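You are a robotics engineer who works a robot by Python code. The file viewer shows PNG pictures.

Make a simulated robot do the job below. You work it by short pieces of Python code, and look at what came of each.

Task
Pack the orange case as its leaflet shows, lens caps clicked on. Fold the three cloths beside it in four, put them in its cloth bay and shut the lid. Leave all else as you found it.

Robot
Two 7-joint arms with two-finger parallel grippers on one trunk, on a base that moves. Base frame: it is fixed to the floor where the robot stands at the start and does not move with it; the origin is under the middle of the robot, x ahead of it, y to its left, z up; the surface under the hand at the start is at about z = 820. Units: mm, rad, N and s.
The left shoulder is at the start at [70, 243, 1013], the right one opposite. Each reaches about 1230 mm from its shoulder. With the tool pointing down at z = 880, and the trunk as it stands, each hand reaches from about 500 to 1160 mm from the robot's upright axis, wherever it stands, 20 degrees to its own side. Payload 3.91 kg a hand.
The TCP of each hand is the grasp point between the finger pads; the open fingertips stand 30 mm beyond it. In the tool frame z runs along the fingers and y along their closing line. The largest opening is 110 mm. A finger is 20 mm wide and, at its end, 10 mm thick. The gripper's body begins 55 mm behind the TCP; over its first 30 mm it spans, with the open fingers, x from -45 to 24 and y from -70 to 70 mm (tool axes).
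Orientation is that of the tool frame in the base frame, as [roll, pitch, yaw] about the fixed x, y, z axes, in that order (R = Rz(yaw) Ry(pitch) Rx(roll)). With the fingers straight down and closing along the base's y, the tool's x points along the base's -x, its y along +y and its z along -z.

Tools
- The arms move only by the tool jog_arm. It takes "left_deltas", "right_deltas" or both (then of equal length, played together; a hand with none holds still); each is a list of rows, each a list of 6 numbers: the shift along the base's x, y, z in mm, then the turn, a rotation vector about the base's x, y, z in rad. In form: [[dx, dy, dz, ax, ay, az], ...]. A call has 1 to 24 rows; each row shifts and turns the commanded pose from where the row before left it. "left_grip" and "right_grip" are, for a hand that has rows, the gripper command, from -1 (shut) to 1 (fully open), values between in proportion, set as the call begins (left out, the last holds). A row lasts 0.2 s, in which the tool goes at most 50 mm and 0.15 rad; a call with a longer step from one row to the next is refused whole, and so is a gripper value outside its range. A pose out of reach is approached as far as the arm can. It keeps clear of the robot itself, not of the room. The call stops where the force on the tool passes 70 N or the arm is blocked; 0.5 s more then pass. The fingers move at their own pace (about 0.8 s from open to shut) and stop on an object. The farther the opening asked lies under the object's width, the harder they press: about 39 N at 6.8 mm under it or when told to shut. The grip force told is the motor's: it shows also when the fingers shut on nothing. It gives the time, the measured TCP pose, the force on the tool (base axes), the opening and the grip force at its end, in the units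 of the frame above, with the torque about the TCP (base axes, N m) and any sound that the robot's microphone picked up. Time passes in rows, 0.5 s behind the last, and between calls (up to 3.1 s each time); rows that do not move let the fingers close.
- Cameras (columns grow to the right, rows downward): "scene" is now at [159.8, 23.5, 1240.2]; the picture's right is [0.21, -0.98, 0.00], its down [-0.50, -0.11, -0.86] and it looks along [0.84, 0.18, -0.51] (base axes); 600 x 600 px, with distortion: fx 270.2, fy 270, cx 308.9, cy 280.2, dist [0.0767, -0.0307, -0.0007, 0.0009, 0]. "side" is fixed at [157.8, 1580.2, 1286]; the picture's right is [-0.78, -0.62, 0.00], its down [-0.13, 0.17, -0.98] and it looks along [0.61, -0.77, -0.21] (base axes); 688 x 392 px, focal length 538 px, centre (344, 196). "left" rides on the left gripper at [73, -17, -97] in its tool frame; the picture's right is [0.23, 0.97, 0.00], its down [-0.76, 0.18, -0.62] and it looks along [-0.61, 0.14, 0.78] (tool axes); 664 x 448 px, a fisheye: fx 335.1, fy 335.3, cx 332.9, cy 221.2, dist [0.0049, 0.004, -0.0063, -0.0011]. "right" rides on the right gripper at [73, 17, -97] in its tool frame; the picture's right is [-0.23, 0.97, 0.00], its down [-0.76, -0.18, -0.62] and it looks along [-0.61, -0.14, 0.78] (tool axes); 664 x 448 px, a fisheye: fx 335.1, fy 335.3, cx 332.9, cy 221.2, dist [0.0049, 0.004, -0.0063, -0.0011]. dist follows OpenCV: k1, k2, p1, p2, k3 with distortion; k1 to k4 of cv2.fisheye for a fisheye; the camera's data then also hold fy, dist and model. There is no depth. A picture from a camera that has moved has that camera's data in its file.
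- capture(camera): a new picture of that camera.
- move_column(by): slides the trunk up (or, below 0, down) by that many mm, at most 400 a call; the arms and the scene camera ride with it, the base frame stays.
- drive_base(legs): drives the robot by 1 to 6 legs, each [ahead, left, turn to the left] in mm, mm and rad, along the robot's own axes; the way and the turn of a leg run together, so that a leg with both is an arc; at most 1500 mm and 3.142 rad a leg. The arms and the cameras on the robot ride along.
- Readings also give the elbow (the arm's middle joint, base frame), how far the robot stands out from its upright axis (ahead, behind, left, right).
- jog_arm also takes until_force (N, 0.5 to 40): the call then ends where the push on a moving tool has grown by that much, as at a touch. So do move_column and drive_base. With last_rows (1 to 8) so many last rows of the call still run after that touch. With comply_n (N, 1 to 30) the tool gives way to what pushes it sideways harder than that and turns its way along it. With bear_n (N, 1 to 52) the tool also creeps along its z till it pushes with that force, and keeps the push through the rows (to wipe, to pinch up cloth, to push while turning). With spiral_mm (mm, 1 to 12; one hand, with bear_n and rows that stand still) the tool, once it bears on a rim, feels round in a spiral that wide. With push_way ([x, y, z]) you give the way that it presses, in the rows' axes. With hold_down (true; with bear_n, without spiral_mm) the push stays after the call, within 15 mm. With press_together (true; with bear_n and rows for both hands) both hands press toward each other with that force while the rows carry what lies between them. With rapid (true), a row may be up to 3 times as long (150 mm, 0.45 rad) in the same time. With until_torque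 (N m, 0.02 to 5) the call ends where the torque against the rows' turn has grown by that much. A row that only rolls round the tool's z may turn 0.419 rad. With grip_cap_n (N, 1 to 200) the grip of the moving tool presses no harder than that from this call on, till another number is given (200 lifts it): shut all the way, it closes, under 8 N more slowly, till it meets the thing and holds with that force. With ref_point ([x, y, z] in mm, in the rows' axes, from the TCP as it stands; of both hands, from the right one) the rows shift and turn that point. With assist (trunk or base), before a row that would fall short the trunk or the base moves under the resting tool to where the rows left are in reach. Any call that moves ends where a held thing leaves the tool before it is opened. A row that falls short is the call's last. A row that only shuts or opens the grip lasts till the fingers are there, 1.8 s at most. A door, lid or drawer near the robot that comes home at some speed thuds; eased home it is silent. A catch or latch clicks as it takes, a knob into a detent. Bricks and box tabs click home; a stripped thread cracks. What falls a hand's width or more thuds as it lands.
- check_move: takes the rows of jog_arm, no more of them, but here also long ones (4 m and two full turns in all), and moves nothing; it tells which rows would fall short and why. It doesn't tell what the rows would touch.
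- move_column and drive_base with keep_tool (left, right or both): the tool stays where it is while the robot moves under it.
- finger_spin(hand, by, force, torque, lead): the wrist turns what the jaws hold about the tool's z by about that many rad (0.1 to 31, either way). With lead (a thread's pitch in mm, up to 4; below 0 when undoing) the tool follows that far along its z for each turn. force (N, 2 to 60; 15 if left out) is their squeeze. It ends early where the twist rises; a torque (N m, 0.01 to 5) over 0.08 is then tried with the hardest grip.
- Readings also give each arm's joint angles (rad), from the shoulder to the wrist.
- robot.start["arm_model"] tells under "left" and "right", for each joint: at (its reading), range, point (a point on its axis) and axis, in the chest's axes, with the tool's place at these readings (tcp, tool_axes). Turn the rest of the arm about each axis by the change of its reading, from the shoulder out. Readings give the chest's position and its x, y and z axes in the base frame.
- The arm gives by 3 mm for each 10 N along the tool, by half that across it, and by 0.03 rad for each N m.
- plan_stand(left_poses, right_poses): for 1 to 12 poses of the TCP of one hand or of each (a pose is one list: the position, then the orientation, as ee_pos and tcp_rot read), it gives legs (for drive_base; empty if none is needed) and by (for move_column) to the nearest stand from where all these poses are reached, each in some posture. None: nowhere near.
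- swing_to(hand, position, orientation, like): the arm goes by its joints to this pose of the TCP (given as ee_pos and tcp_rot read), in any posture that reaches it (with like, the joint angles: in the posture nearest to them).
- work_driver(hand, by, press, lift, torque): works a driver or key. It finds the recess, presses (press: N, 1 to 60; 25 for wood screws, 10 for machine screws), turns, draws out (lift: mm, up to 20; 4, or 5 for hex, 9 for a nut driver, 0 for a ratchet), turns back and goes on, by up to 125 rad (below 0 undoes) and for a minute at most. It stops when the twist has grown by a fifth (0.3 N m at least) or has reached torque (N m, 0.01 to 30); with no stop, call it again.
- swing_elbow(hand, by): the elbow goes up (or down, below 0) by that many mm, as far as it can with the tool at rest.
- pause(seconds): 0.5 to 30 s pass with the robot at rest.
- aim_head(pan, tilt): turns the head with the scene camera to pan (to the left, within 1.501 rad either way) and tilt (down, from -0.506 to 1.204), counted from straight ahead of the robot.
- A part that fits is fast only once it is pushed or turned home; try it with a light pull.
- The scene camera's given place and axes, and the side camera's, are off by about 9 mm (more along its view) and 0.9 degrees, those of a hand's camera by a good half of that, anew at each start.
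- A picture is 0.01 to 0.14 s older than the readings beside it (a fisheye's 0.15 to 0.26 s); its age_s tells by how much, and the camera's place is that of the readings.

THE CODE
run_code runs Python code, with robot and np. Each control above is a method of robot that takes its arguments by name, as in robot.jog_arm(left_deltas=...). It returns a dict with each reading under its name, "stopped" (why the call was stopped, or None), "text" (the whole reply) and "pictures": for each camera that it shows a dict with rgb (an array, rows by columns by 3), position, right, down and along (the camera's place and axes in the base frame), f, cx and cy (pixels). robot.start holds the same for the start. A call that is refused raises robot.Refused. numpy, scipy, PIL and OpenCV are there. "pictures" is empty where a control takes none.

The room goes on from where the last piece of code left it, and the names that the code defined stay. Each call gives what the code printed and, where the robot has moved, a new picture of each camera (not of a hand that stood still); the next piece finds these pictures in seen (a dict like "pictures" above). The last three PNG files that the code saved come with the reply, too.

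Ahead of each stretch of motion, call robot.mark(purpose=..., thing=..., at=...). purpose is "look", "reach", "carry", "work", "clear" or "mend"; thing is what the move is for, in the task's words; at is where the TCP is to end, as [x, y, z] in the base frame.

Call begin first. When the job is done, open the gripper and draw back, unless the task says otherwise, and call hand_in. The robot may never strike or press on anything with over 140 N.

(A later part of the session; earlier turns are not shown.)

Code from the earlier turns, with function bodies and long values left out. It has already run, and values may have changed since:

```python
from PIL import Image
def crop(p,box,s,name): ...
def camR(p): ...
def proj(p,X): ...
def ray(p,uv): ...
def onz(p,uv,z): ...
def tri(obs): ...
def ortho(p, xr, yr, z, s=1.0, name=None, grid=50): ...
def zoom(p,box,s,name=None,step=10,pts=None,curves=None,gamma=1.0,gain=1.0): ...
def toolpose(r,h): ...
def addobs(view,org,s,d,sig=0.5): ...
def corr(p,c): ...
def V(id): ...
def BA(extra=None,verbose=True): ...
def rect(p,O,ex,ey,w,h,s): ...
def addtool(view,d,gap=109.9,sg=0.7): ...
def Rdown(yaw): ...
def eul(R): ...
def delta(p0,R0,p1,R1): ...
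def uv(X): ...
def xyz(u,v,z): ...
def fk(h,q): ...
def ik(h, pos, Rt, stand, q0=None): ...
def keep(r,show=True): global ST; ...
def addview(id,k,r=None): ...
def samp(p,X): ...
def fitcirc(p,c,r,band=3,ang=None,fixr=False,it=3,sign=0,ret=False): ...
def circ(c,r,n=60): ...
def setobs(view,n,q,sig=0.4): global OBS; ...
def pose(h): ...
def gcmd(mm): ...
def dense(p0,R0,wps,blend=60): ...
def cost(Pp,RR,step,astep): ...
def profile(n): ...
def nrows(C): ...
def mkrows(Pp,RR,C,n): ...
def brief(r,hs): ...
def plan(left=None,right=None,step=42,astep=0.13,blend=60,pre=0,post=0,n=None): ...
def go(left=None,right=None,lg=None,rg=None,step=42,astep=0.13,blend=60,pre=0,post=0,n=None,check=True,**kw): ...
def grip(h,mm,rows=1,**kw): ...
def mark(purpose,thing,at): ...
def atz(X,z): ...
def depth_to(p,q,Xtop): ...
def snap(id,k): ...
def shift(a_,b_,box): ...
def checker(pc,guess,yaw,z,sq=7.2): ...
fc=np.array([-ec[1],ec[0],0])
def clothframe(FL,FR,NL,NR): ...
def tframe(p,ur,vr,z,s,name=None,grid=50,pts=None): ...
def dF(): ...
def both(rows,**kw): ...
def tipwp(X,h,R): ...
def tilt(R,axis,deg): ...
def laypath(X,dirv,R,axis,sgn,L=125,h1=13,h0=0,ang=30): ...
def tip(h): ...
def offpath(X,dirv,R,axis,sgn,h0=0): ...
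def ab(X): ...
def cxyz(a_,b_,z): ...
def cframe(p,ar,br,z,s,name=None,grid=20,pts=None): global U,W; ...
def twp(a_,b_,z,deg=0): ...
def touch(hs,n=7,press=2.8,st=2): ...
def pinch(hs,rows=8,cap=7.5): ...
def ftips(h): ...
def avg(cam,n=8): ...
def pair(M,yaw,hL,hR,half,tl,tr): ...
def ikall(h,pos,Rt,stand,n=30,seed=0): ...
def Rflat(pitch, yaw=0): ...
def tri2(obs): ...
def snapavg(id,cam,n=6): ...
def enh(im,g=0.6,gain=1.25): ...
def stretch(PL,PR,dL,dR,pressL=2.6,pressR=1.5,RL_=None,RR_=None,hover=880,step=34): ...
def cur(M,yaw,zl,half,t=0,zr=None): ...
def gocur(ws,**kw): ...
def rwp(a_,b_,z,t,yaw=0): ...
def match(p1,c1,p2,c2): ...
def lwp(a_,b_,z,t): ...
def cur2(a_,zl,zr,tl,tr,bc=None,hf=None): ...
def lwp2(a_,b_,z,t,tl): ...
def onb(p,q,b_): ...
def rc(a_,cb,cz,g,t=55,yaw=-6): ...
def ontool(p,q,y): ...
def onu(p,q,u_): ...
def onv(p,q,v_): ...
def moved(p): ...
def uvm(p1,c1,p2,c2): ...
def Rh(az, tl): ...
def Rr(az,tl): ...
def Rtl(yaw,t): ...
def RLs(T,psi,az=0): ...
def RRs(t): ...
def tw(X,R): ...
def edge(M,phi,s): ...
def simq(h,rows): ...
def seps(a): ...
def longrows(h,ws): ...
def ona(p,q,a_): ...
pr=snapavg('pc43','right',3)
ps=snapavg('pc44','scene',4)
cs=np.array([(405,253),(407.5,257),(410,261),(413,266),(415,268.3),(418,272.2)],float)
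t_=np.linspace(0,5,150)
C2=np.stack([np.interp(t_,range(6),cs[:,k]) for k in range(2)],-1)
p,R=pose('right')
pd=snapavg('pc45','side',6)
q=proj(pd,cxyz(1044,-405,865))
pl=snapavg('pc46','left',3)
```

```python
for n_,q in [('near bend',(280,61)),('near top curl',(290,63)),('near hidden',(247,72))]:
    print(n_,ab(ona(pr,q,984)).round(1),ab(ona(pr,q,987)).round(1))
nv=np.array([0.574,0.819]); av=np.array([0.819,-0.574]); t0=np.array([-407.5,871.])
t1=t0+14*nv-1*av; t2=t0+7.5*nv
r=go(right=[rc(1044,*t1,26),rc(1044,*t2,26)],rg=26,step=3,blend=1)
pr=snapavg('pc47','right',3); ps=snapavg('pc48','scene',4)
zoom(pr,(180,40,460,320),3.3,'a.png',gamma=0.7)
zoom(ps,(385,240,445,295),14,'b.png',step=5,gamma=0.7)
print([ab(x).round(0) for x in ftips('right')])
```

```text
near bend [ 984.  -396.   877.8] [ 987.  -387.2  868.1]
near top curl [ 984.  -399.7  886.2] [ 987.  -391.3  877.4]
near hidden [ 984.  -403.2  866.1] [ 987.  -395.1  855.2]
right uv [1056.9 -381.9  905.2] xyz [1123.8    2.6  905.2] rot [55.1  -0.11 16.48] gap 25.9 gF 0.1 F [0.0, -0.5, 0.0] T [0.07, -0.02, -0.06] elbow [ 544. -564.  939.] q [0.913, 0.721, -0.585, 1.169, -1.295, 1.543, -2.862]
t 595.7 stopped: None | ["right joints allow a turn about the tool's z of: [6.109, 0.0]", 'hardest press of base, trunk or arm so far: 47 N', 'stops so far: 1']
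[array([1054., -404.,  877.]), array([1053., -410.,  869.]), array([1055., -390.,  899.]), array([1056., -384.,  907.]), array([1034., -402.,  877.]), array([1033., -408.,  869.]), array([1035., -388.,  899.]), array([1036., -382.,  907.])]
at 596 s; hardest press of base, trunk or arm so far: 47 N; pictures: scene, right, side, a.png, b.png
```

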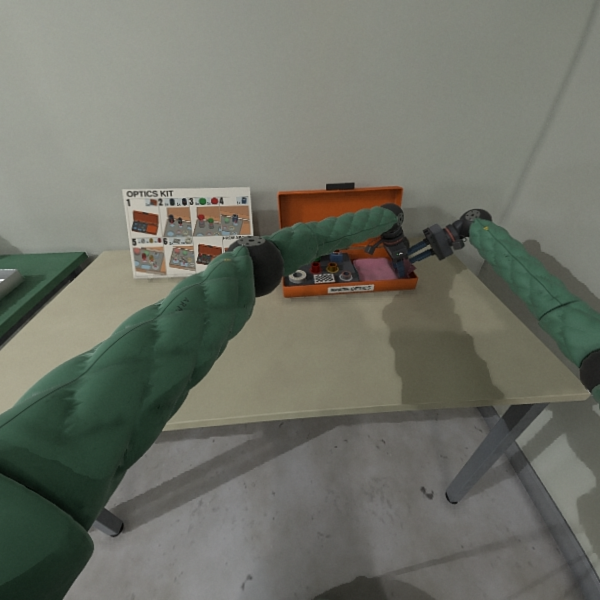

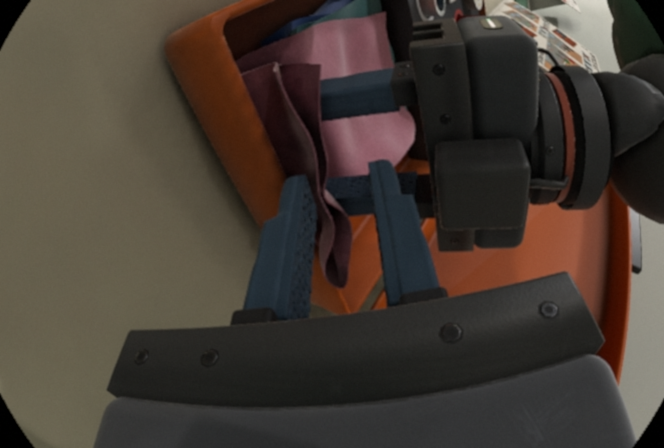

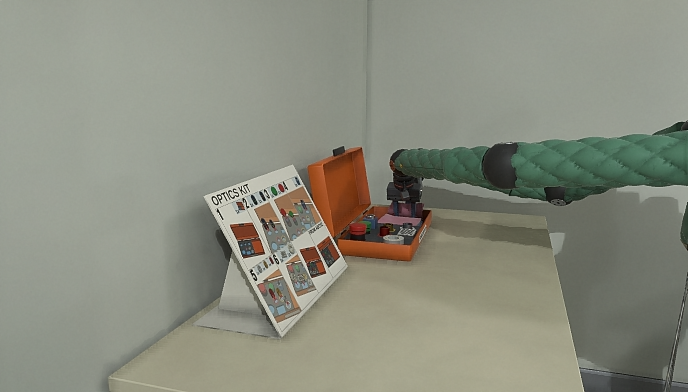

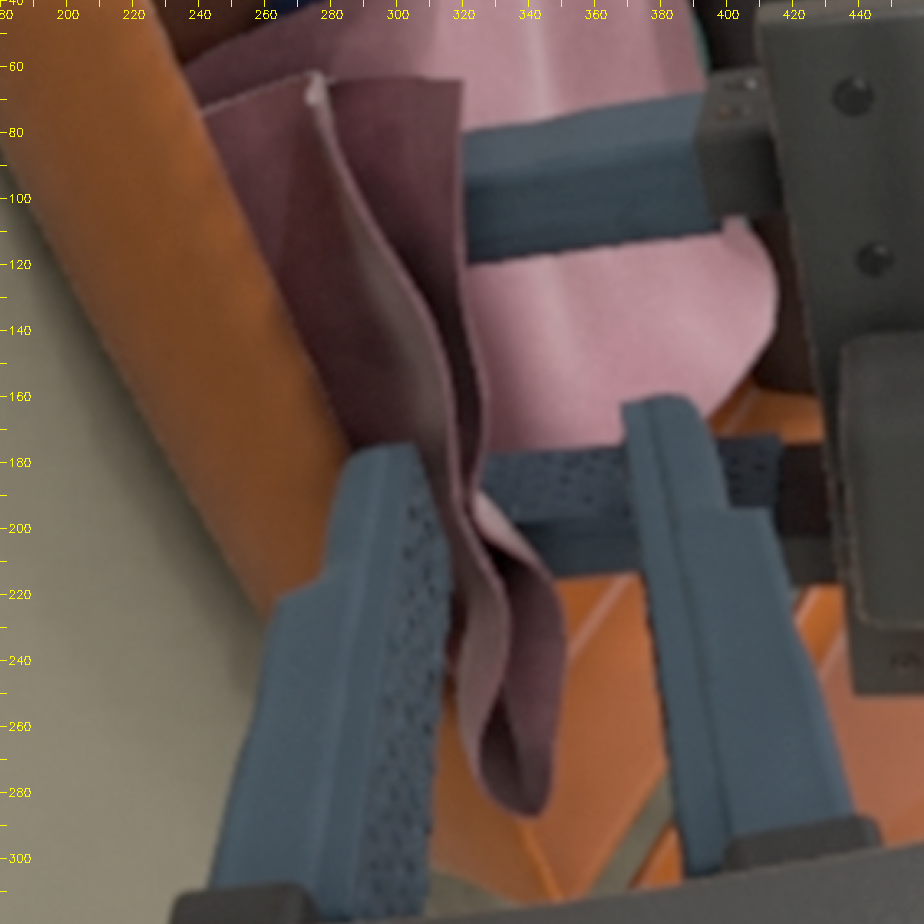

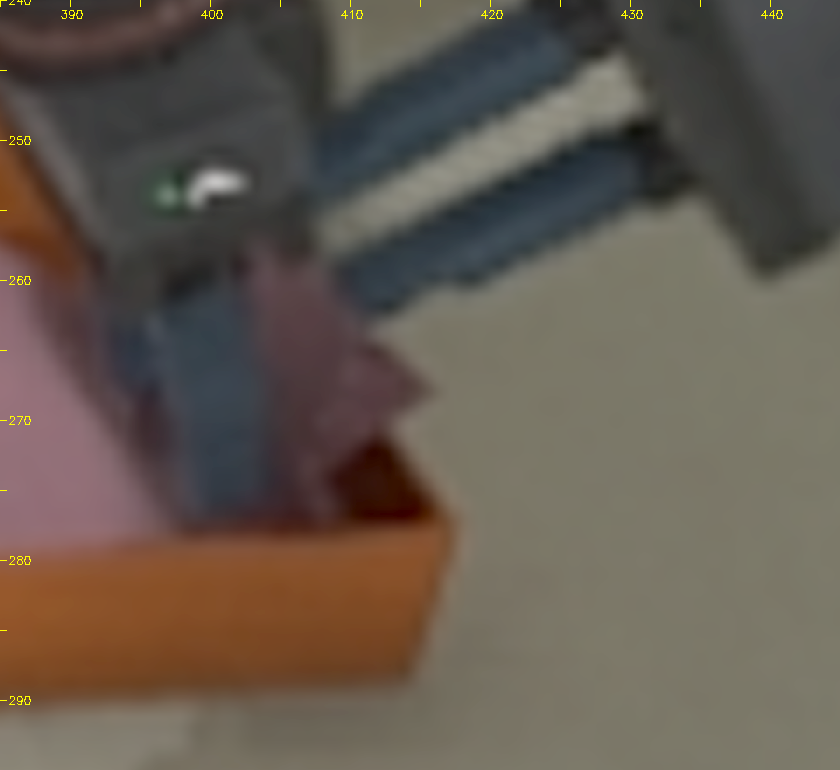

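```python
p,R=pose('right'); pprev=pr
cs=np.array([(405,253),(407.5,257),(409.5,260.5),(412,264),(415.8,267.8)],float); t_=np.linspace(0,4,150); C2=np.stack([np.interp(t_,range(5),cs[:,k]) for k in range(2)],-1)
for q in [(274,69),(310,135),(316,175),(320,200),(331,225)]:
    res=[tri2([(pr,q),(ps,q2)]) for q2 in C2]; i=int(np.argmin([e_[0] for X,e_ in res])); print(q,C2[i].round(1),ab(res[i][0]).round(1),res[i][1],(R.T@(res[i][0]-p)).round(0))
t3=t0+7.5*nv+12*av
r=go(right=[rc(1044,*t3,26)],step=3)
pr=snapavg('pc49','right',3); ps=snapavg('pc50','scene',4)
zoom(pr,(180,40,460,320),3.3,'a.png',gamma=0.7)
zoom(ps,(385,240,445,295),14,'b.png',step=5,gamma=0.7)
print([ab(x).round(0) for x in ftips('right')])
```

```text
(274, 69) [415.6 267.6] [ 984.9 -404.   886.2] [0.1, 0.1] [59. -9. 20.]
(310, 135) [410.9 262.4] [1014.7 -400.2  887.3] [0.1, 0.1] [29. -5. 25.]
(316, 175) [409.3 260.1] [1033.2 -402.6  884.7] [0.1, 0.1] [11. -7. 26.]
(320, 200) [408.3 258.4] [1045.9 -404.5  883.4] [0.1, 0.1] [-2. -9. 26.]
(331, 225) [406.8 255.9] [1060.9 -405.   884.3] [0.0, 0.0] [-17.  -7.  26.]
right uv [1055.2 -377.3  902.3] xyz [1120.6    6.4  902.3] rot [54.92 -0.4  15.79] gap 25.5 gF 0.1 F [6.3, -10.0, 11.3] T [-0.11, -0.24, -0.14] elbow [ 541. -565.  936.] q [0.902, 0.721, -0.585, 1.187, -1.302, 1.524, -2.852]
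t 597.2 stopped: None | ["right joints allow a turn about the tool's z of: [5.934, 0.0]", 'hardest press of base, trunk or arm so far: 47 N', 'stops so far: 1']
[array([1053., -400.,  875.]), array([1052., -405.,  867.]), array([1054., -385.,  896.]), array([1055., -379.,  904.]), array([1033., -397.,  875.]), array([1032., -403.,  866.]), array([1034., -383.,  895.]), array([1035., -377.,  904.])]
at 597 s; hardest press of base, trunk or arm so far: 47 N; pictures: scene, right, side, a.png, b.png
```

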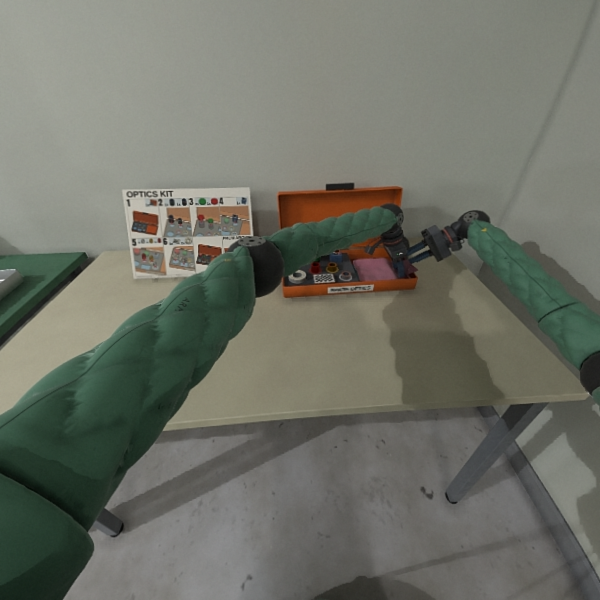

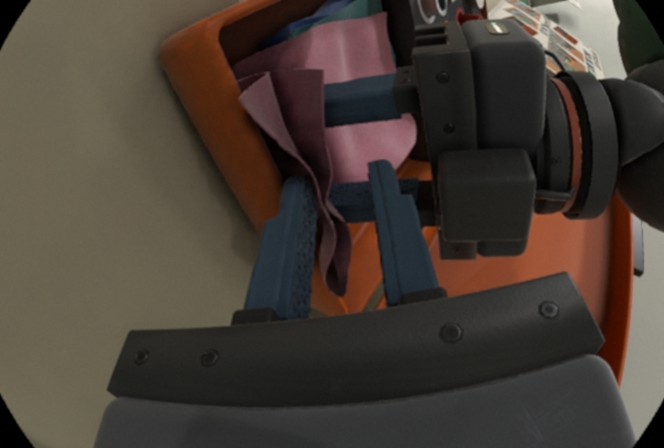

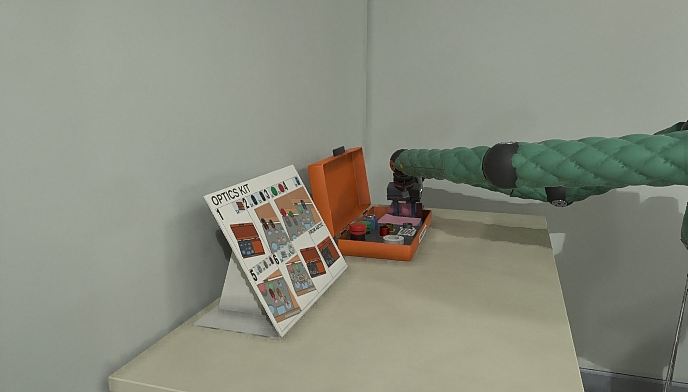

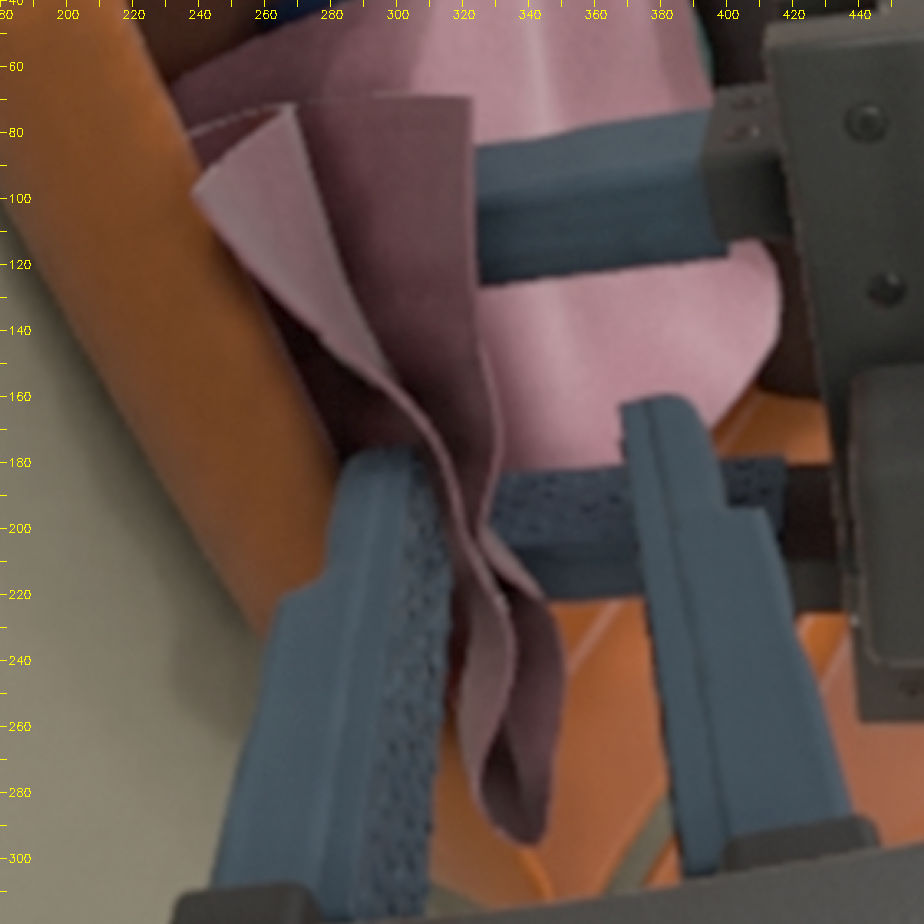

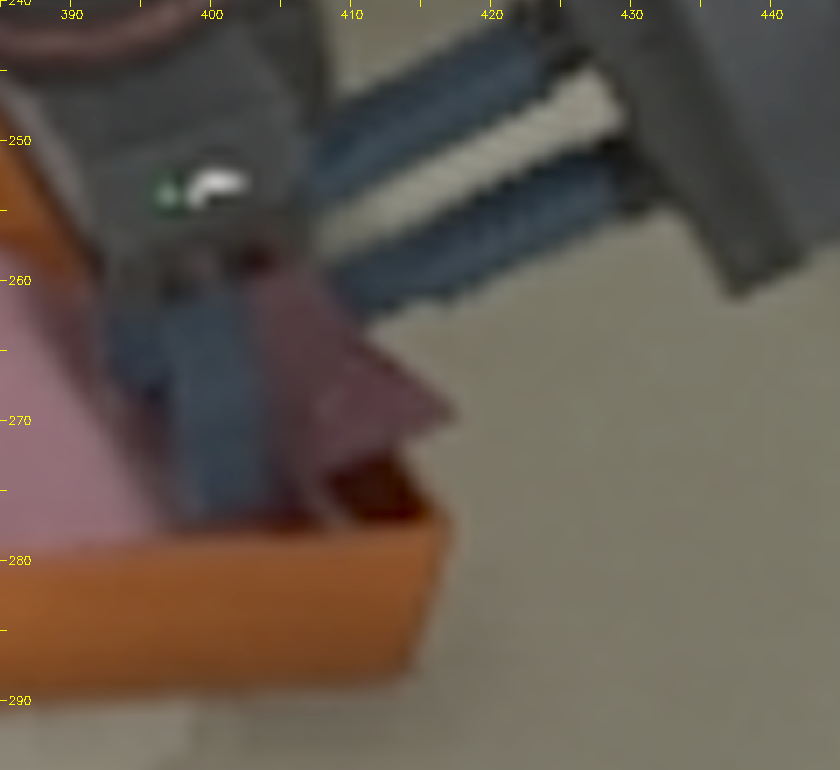

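```python
mark('work','pink cloth',pose('right')[0])
r=grip('right',0,rows=1,grip_cap_n=20)
pr=snapavg('pc51','right',3); ps=snapavg('pc52','scene',4)
zoom(pr,(200,40,460,320),3.3,'a.png',gamma=0.7)
zoom(ps,(385,240,445,295),14,'b.png',step=5,gamma=0.7)
print([ab(x).round(0) for x in ftips('right')])
```

```text
right uv [1055.7 -371.8  897.3] xyz [1119.2   11.7  897.3] rot [55.21  0.17 16.08] gap 2.1 gF 20.4 F [0.0, -1.1, -0.1] T [0.11, -0.01, -0.07] elbow [ 543. -561.  934.] q [0.901, 0.716, -0.588, 1.182, -1.297, 1.525, -2.85]
t 599.2 stopped: None | ["right joints allow a turn about the tool's z of: [5.934, 0.0]", 'hardest press of base, trunk or arm so far: 47 N', 'stops so far: 1']
[array([1054., -387.,  879.]), array([1053., -393.,  871.]), array([1054., -386.,  881.]), array([1055., -381.,  889.]), array([1034., -385.,  879.]), array([1033., -391.,  871.]), array([1034., -384.,  881.]), array([1035., -378.,  889.])]
at 599 s; hardest press of base, trunk or arm so far: 47 N; pictures: scene, right, side, a.png, b.png
```

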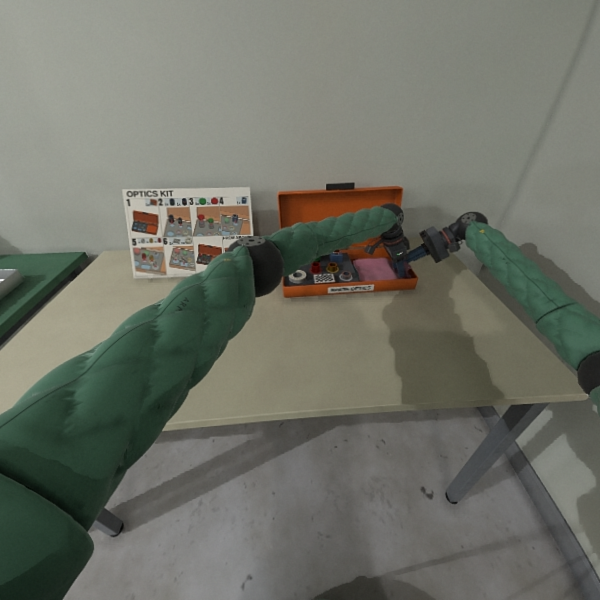

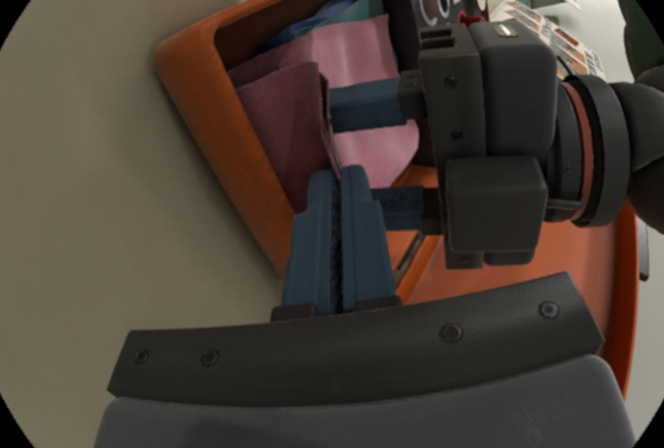

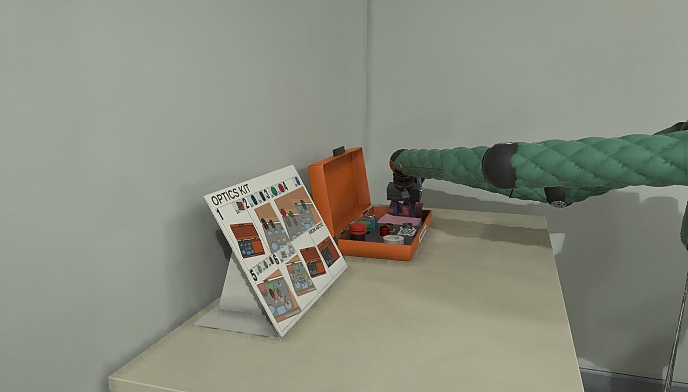

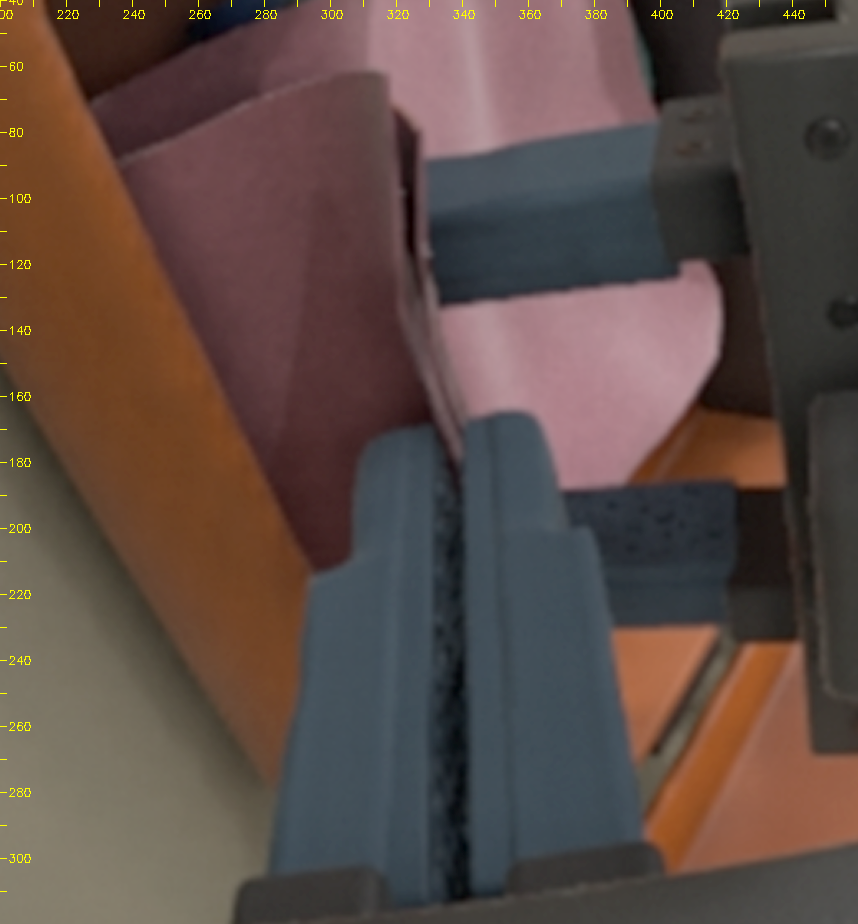

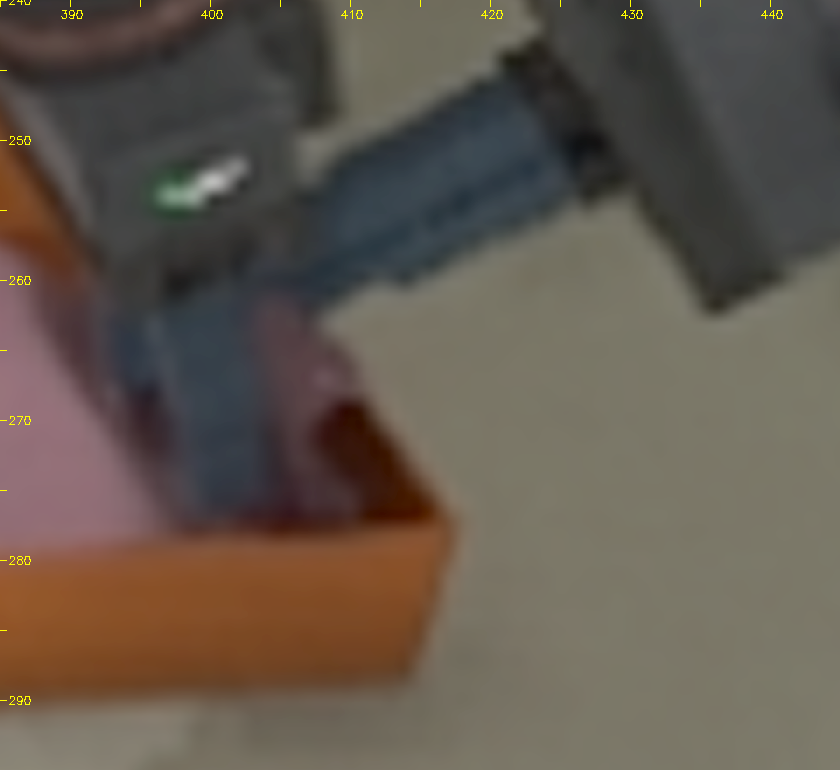

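```python
pL,RL_=pose('left')
mark('clear','pink cloth',xyz(900,90,1030))
r=go(left=[(pL+4*fc-25*RL_[:,2],RL_),(pL+18*fc-75*RL_[:,2],RL_),lwp2(1040,-285,950,0,10)],step=22,blend=20)
pl=snapavg('pc53','left',3); pr=snapavg('pc54','right',3); ps=snapavg('pc55','scene',4)
ims=[cframe(p,(960,1160),(-420,-200),855,2.3) for p in (ps,pr,pl)]
Image.fromarray(np.hstack([enh(i,0.7,1.3) for i in ims])).save('a.png')
```

```text
left uv [1049.8 -241.1  979.7] xyz [1069.   132.5  979.7] rot [ -0.09  -9.97 -67.81] gap 45.8 gF 0.1 F [0.2, -0.3, -0.5] T [0.03, 0.02, 0.01] elbow [ 732.  196. 1193.] q [1.611, -0.052, -1.639, 0.941, 1.73, -1.379, -0.548]
t 601.4 stopped: None | ["left joints allow a turn about the tool's z of: [2.269, -3.665]", 'hardest press of base, trunk or arm so far: 47 N', 'stops so far: 1']
at 601 s; hardest press of base, trunk or arm so far: 47 N; pictures: scene, left, side, a.png
```

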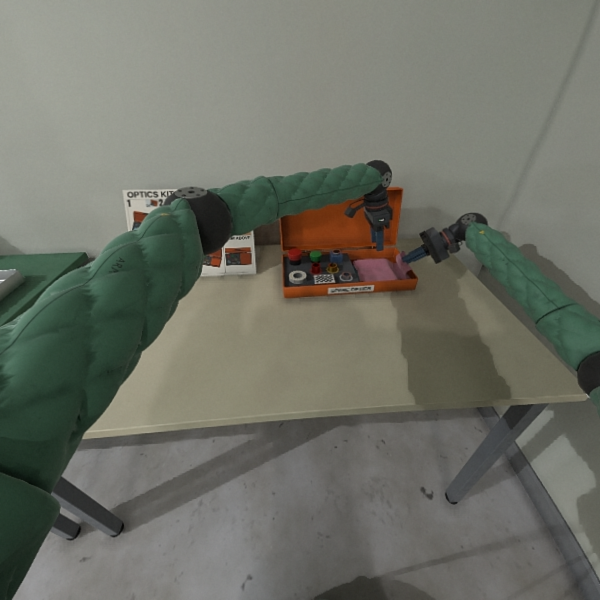

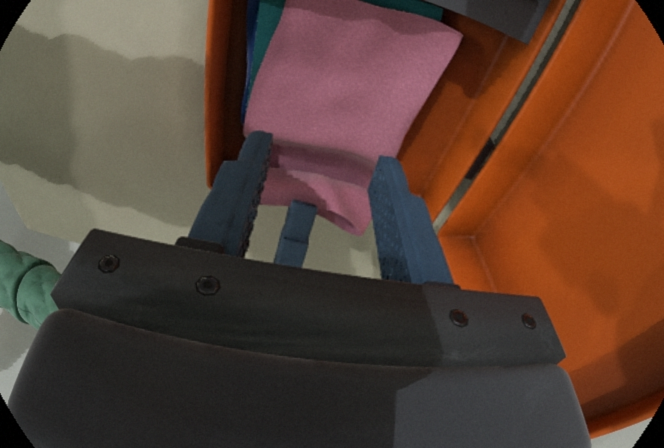

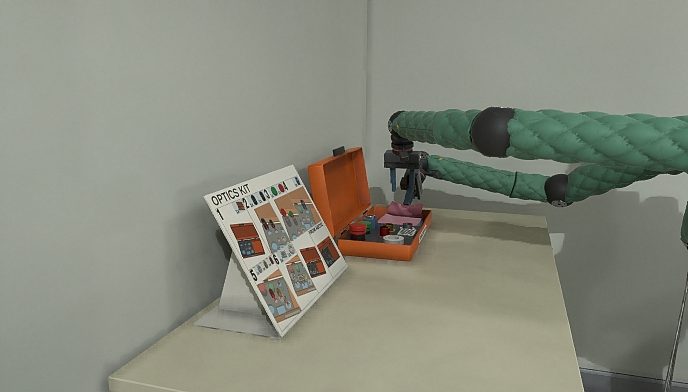

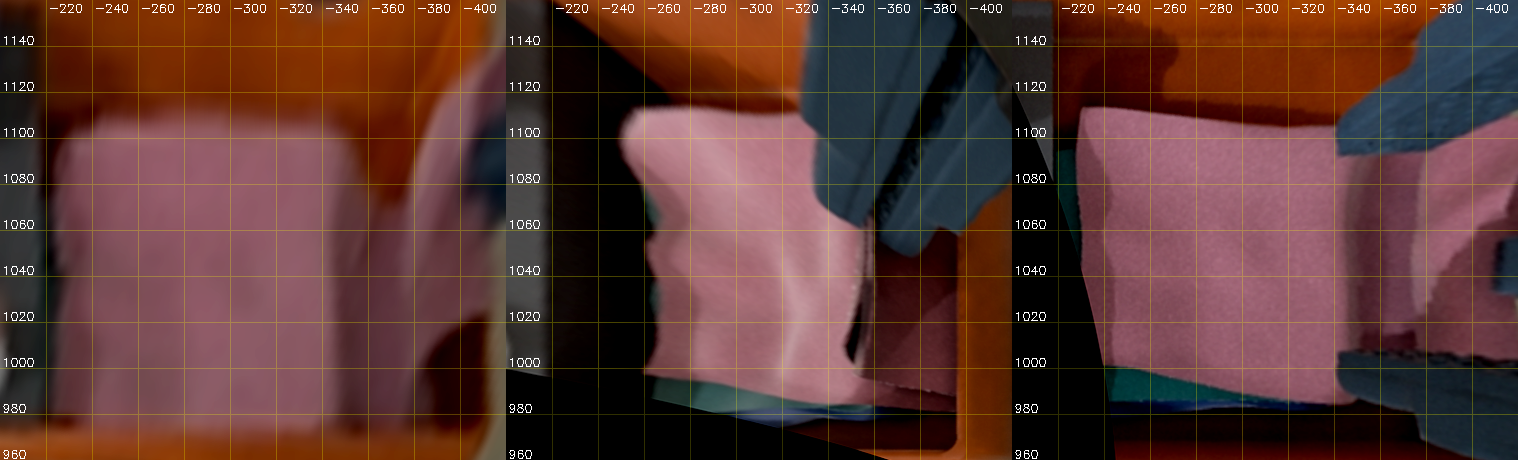

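```python
mark('work','pink cloth',rwp(1060,-237,864,-22,-4)[0])
r=go(left=[(xyz(990,-80,1020),Rdown(np.radians(-68))),(xyz(880,150,1020),Rdown(np.radians(-68)))],right=[rwp(1044,-395,905,46,-5),rwp(1045,-392,936,32,-4),rwp(1047,-368,958,16,-3)],step=36,blend=25)
pr=snapavg('pc56','right',3); ps=snapavg('pc57','scene',4); pd=snapavg('pc58','side',4)
q=proj(ps,cxyz(1040,-330,890)); zoom(ps,(q[0]-55,q[1]-45,q[0]+55,q[1]+35),9,'a.png',gamma=0.7)
q=proj(pd,cxyz(1044,-345,900)); zoom(pd,(q[0]-40,q[1]-35,q[0]+40,q[1]+30),12,'b.png',step=5,gamma=0.7)
```

```text
left uv [ 879.7  149.4 1020.4] xyz [ 775.5  441.3 1020.4] rot [ -0.09  -0.17 -67.7 ] gap 45.8 gF 0.0 F [0.3, -0.7, -0.4] T [0.1, 0.04, -0.01] elbow [ 622.  588. 1247.] q [1.756, 0.712, -1.719, 1.859, 1.693, -1.497, -0.396]
right uv [1059.6 -337.8  987.2] xyz [1111.2   45.   987.2] rot [15.79 -0.11 19.  ] gap 2.1 gF 19.6 F [0.0, -0.3, -0.4] T [0.1, 0.01, -0.05] elbow [ 597. -558. 1037.] q [1.194, 0.719, -0.887, 1.318, -1.723, 1.754, -2.632]
t 604.8 stopped: None | ["left joints allow a turn about the tool's z of: [2.443, -3.665]", "right joints allow a turn about the tool's z of: [5.76, -0.349]", 'hardest press of base, trunk or arm so far: 47 N', 'stops so far: 1']
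at 605 s; hardest press of base, trunk or arm so far: 47 N; pictures: scene, right, left, side, a.png, b.png
```

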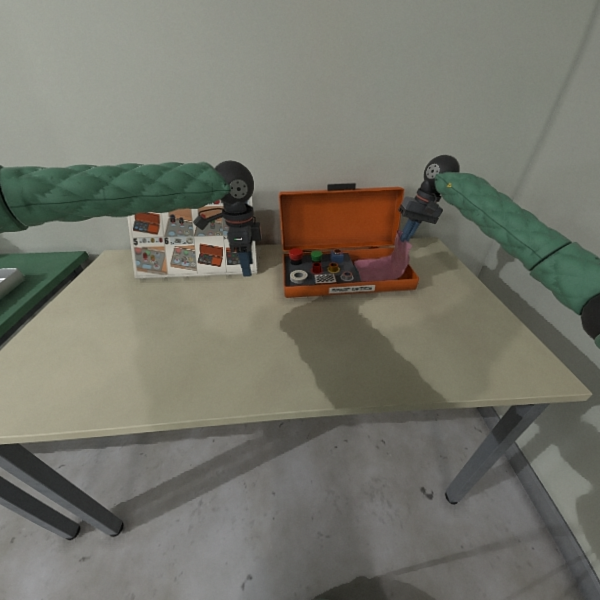

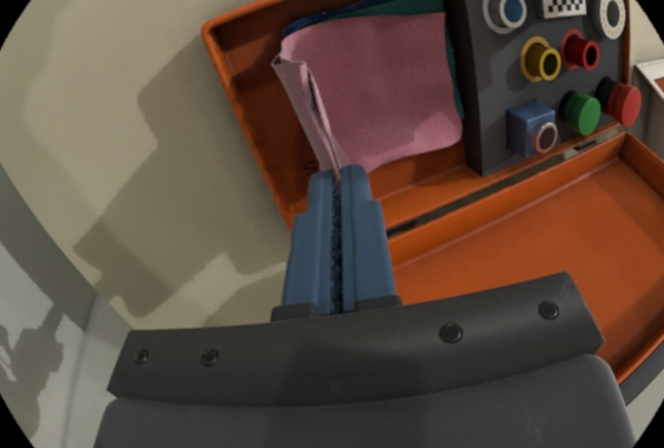

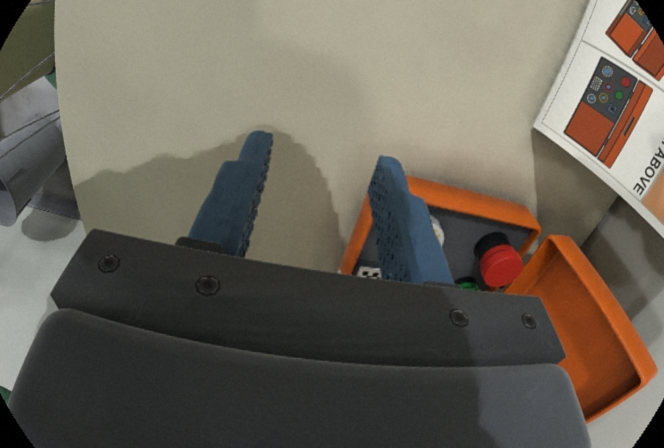

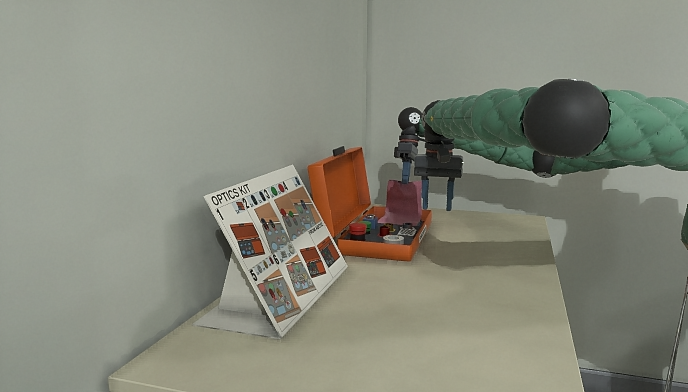

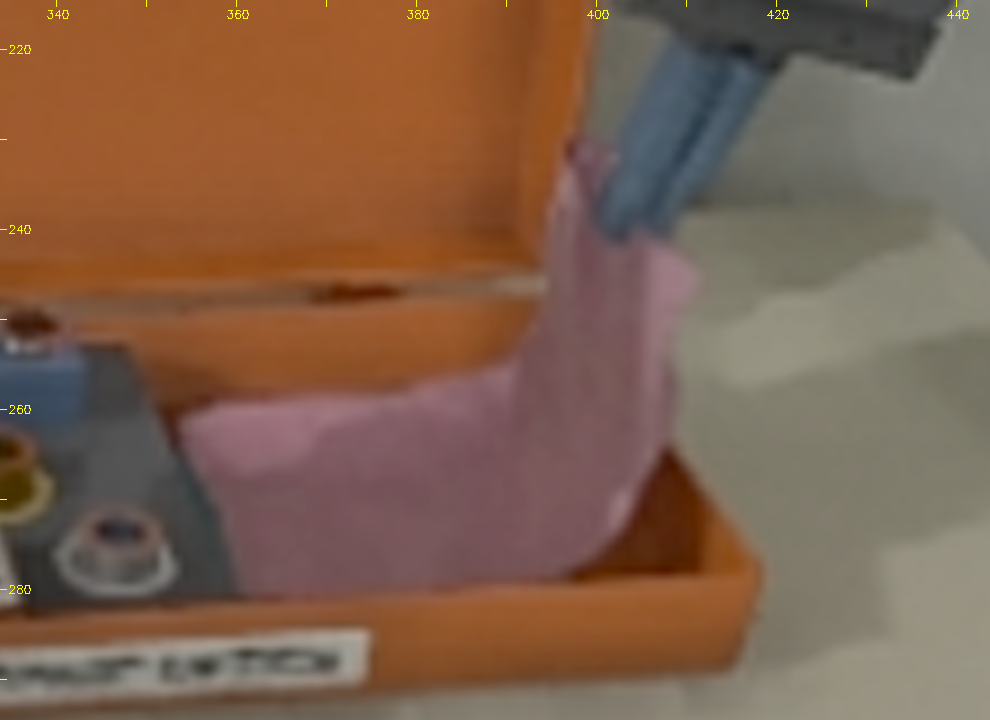

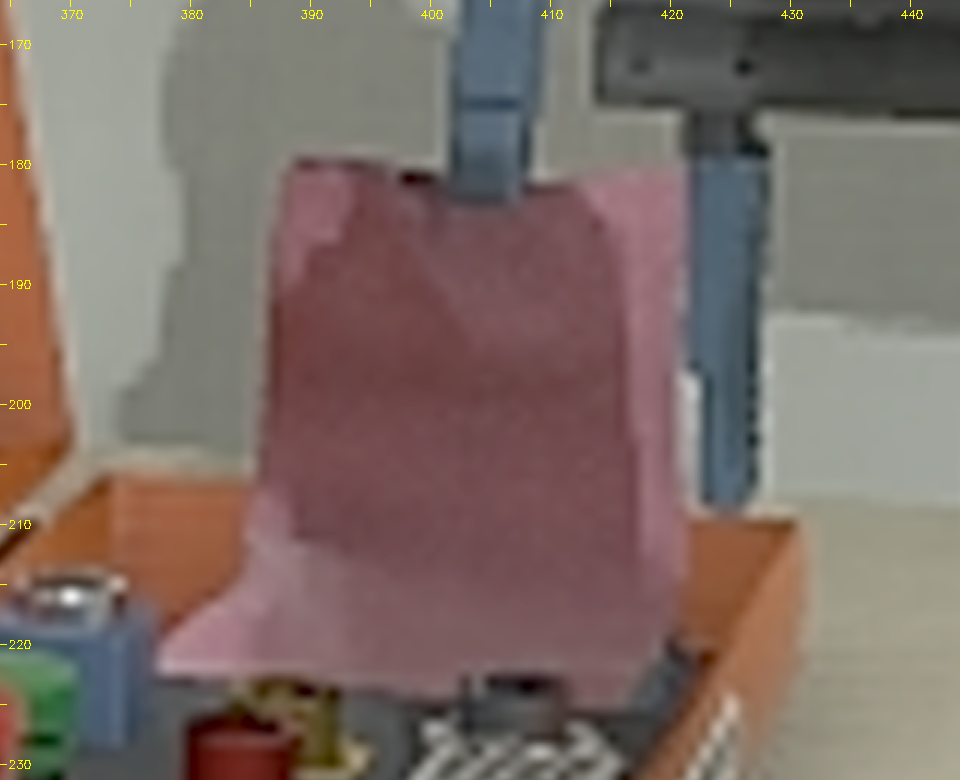

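```python
print([ab(onz(pr,np.array([q],float),852)).round(0) for q in [(445,14),(447,75),(462,130),(458,142)]])
r=go(right=[rwp(1050,-335,959,3,-3),rwp(1054,-298,944,-9,-3),rwp(1058,-266,912,-17,-4),rwp(1060,-250,888,-20,-4)],step=16,blend=25)
pr=snapavg('pc59','right',3); ps=snapavg('pc60','scene',4); pd=snapavg('pc61','side',4)
q=proj(ps,cxyz(1040,-310,880)); zoom(ps,(q[0]-50,q[1]-40,q[0]+50,q[1]+30),10,'a.png',gamma=0.7)
q=proj(pd,cxyz(1044,-285,880)); zoom(pd,(q[0]-40,q[1]-30,q[0]+40,q[1]+25),12,'b.png',step=5,gamma=0.7)
```

```text
[array([1003., -238.,  852.]), array([1052., -245.,  852.]), array([1106., -237.,  852.]), array([1116., -242.,  852.])]
right uv [1068.4 -201.   916.1] xyz [1072.7  176.5  916.1] rot [-19.97  -0.17  18.31] gap 2.1 gF 19.4 F [0.1, 0.2, -0.3] T [0.02, 0.02, -0.06] elbow [ 676. -461. 1112.] q [1.442, 0.522, -1.48, 1.311, -1.941, 1.808, -2.36]
t 608.3 stopped: None | ["right joints allow a turn about the tool's z of: [5.411, -0.524]", 'hardest press of base, trunk or arm so far: 47 N', 'stops so far: 1']
at 608 s; hardest press of base, trunk or arm so far: 47 N; pictures: scene, right, side, a.png, b.png
```

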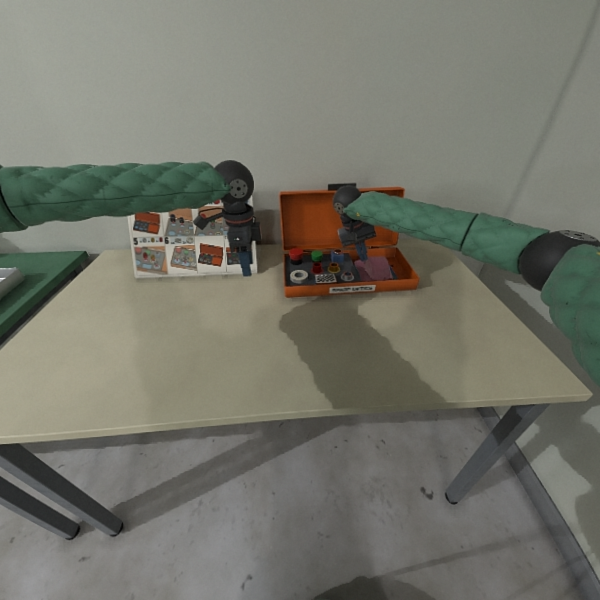

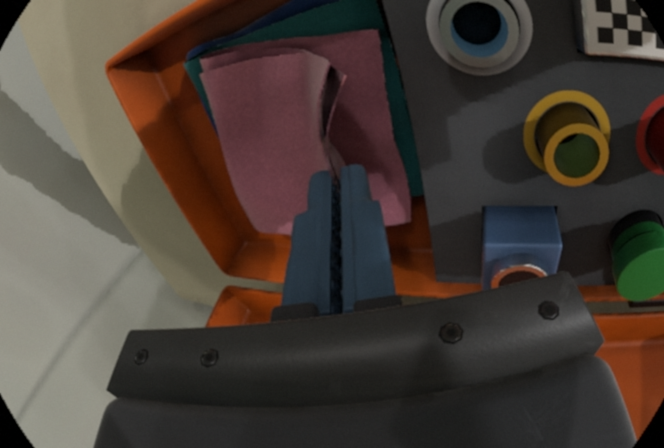

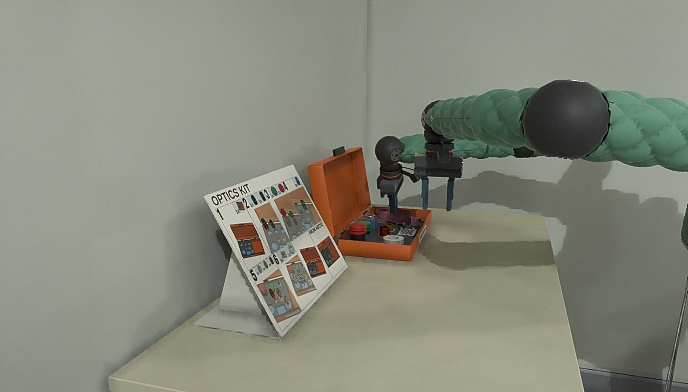

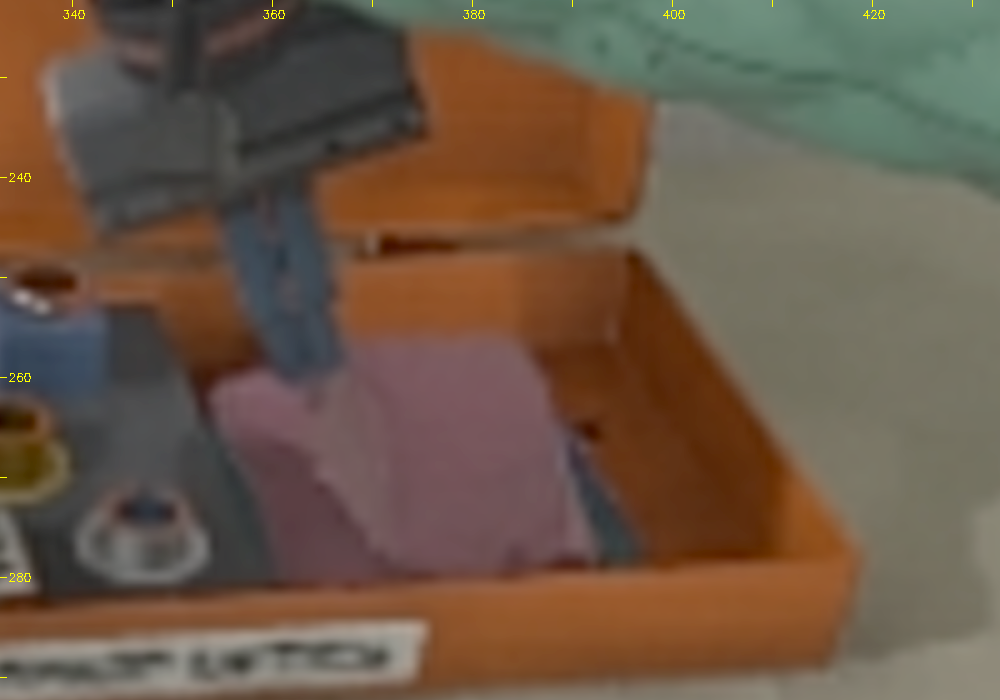

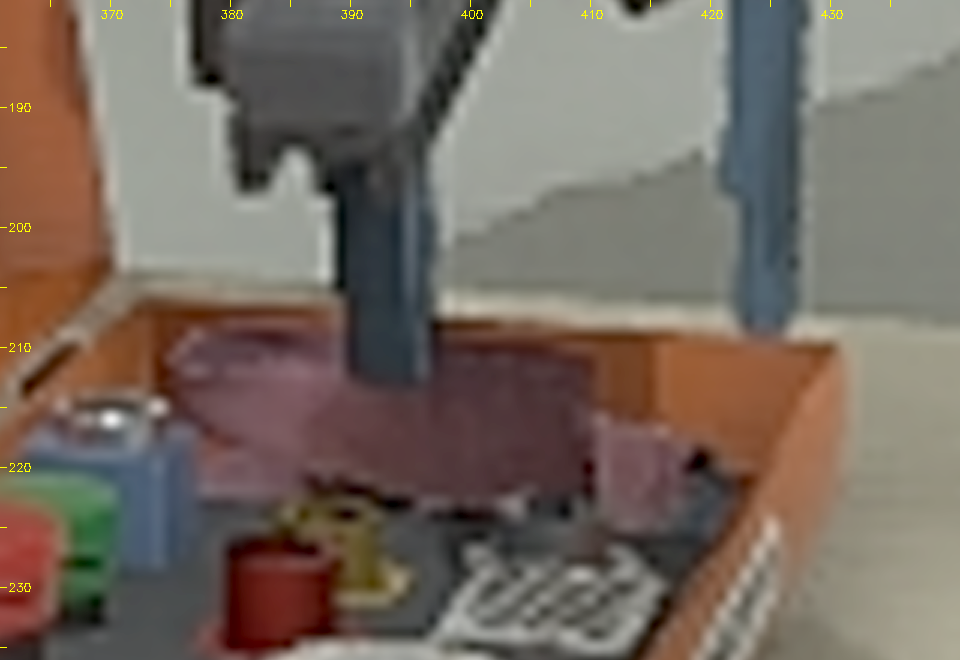

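```python
zoom(pr,(170,0,450,260),3.6,'a.png',gamma=0.6,gain=1.2)
for z in (848,853): print(z,[ab(onz(pr,np.array([q],float),z)).round(0)[:2] for q in [(378,30),(388,90),(398,160),(411,222),(202,62),(255,228)]])
cframe(pr,(960,1160),(-420,-200),852,4,'b.png')
```

```text
848 [array([1002., -229.]), array([1032., -231.]), array([1071., -234.]), array([1114., -234.]), array([ 992., -333.]), array([1120., -356.])]
853 [array([1002., -227.]), array([1030., -230.]), array([1068., -233.]), array([1110., -233.]), array([ 991., -328.]), array([1116., -351.])]
at 608 s; hardest press of base, trunk or arm so far: 47 N; pictures: a.png, b.png
```

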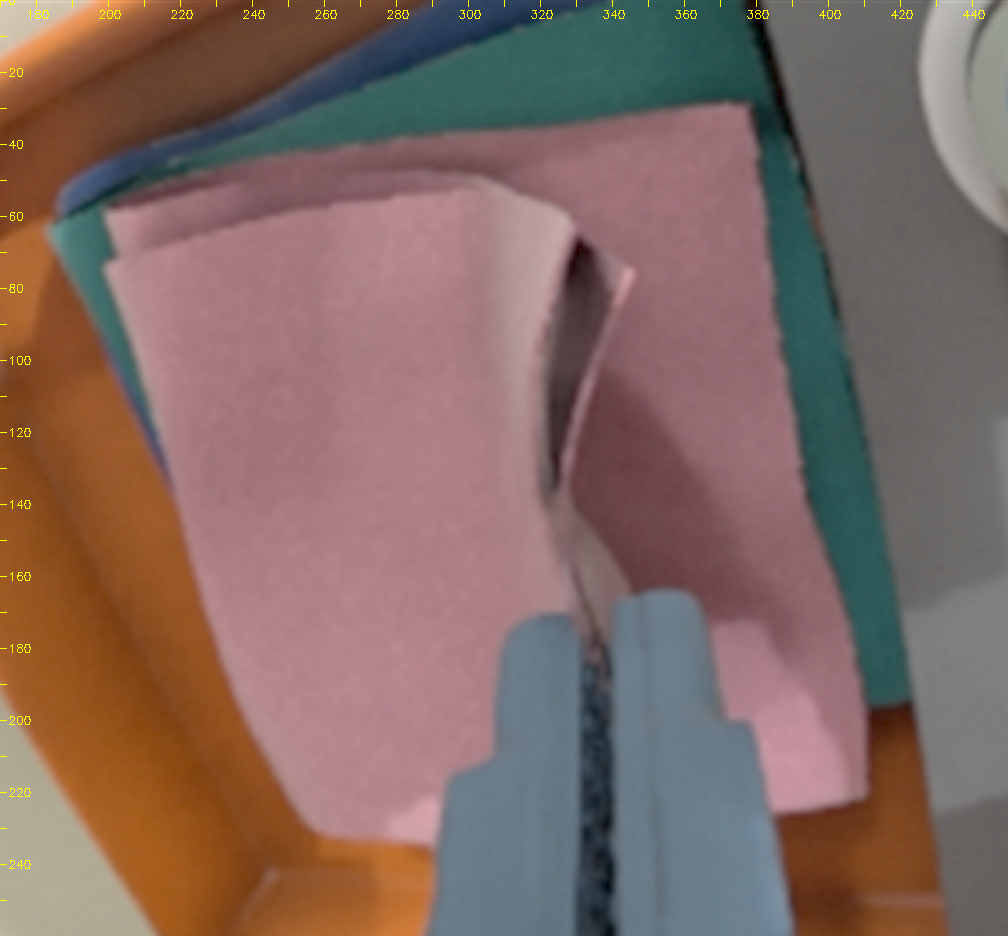

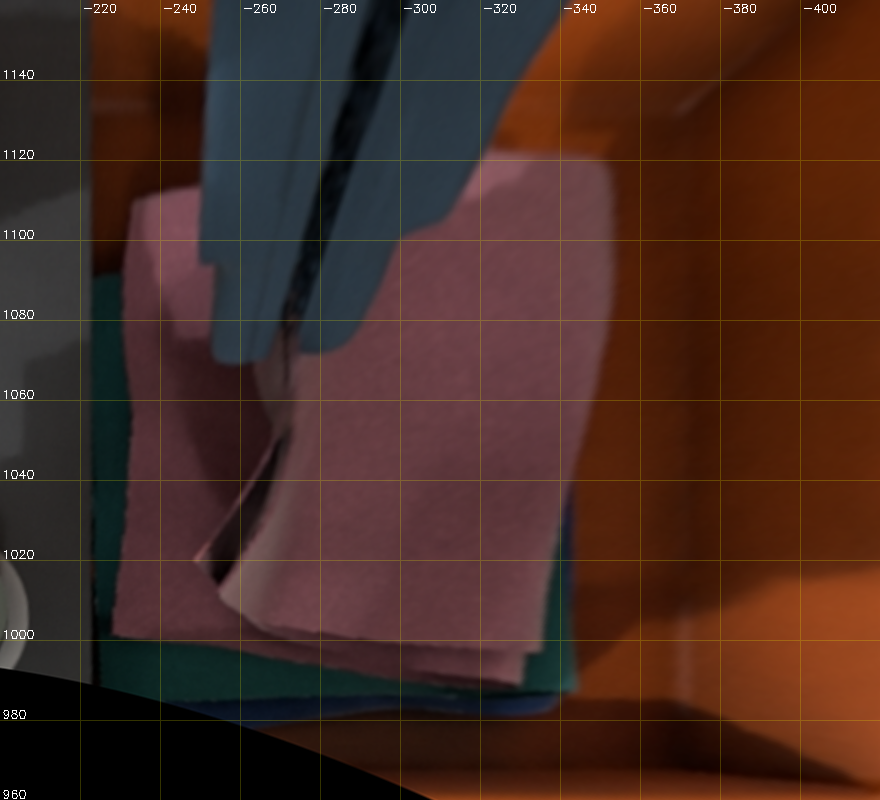

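```python
print(ab(pr['position']),ab(ps['position']))
cs=np.array([(384,256),(386.5,260),(388.5,265),(390,271),(392,278)],float); t_=np.linspace(0,4,150); C2=np.stack([np.interp(t_,range(5),cs[:,k]) for k in range(2)],-1)
for q in [(255,229),(235,190),(220,145),(208,105),(200,73),(201,59)]:
    res=[tri2([(pr,q),(ps,q2)]) for q2 in C2]; i=int(np.argmin([e_[0] for X,e_ in res])); print(q,C2[i].round(1),ab(res[i][0]).round(1),res[i][1])
ps=snapavg('pc62','scene',10)
zoom(ps,(348,248,402,286),18,'a.png',step=2,gamma=0.6,gain=1.2)
pl=snapavg('pc63','left',4); zoom(pl,(300,200,560,340),3.5,'b.png',gamma=0.6)
```

```text
[ 984.82 -188.59  998.77] [ 283.7     9.89 1388.96]
(255, 229) [384. 256.] [1106.5 -338.4  863.6] [0.8, 0.8]
(235, 190) [386.6 260.4] [1072.3 -336.3  865.7] [0.0, 0.0]
(220, 145) [388.8 266.2] [1041.6 -334.6  861.3] [0.0, 0.0]
(208, 105) [389.9 270.6] [1015.5 -329.6  861.1] [0.1, 0.1]
(200, 73) [391.  274.4] [ 996.5 -327.3  858.7] [0.1, 0.1]
(201, 59) [391.8 277.2] [ 989.5 -328.8  851.9] [0.1, 0.1]
at 608 s; hardest press of base, trunk or arm so far: 47 N; pictures: a.png, b.png
```

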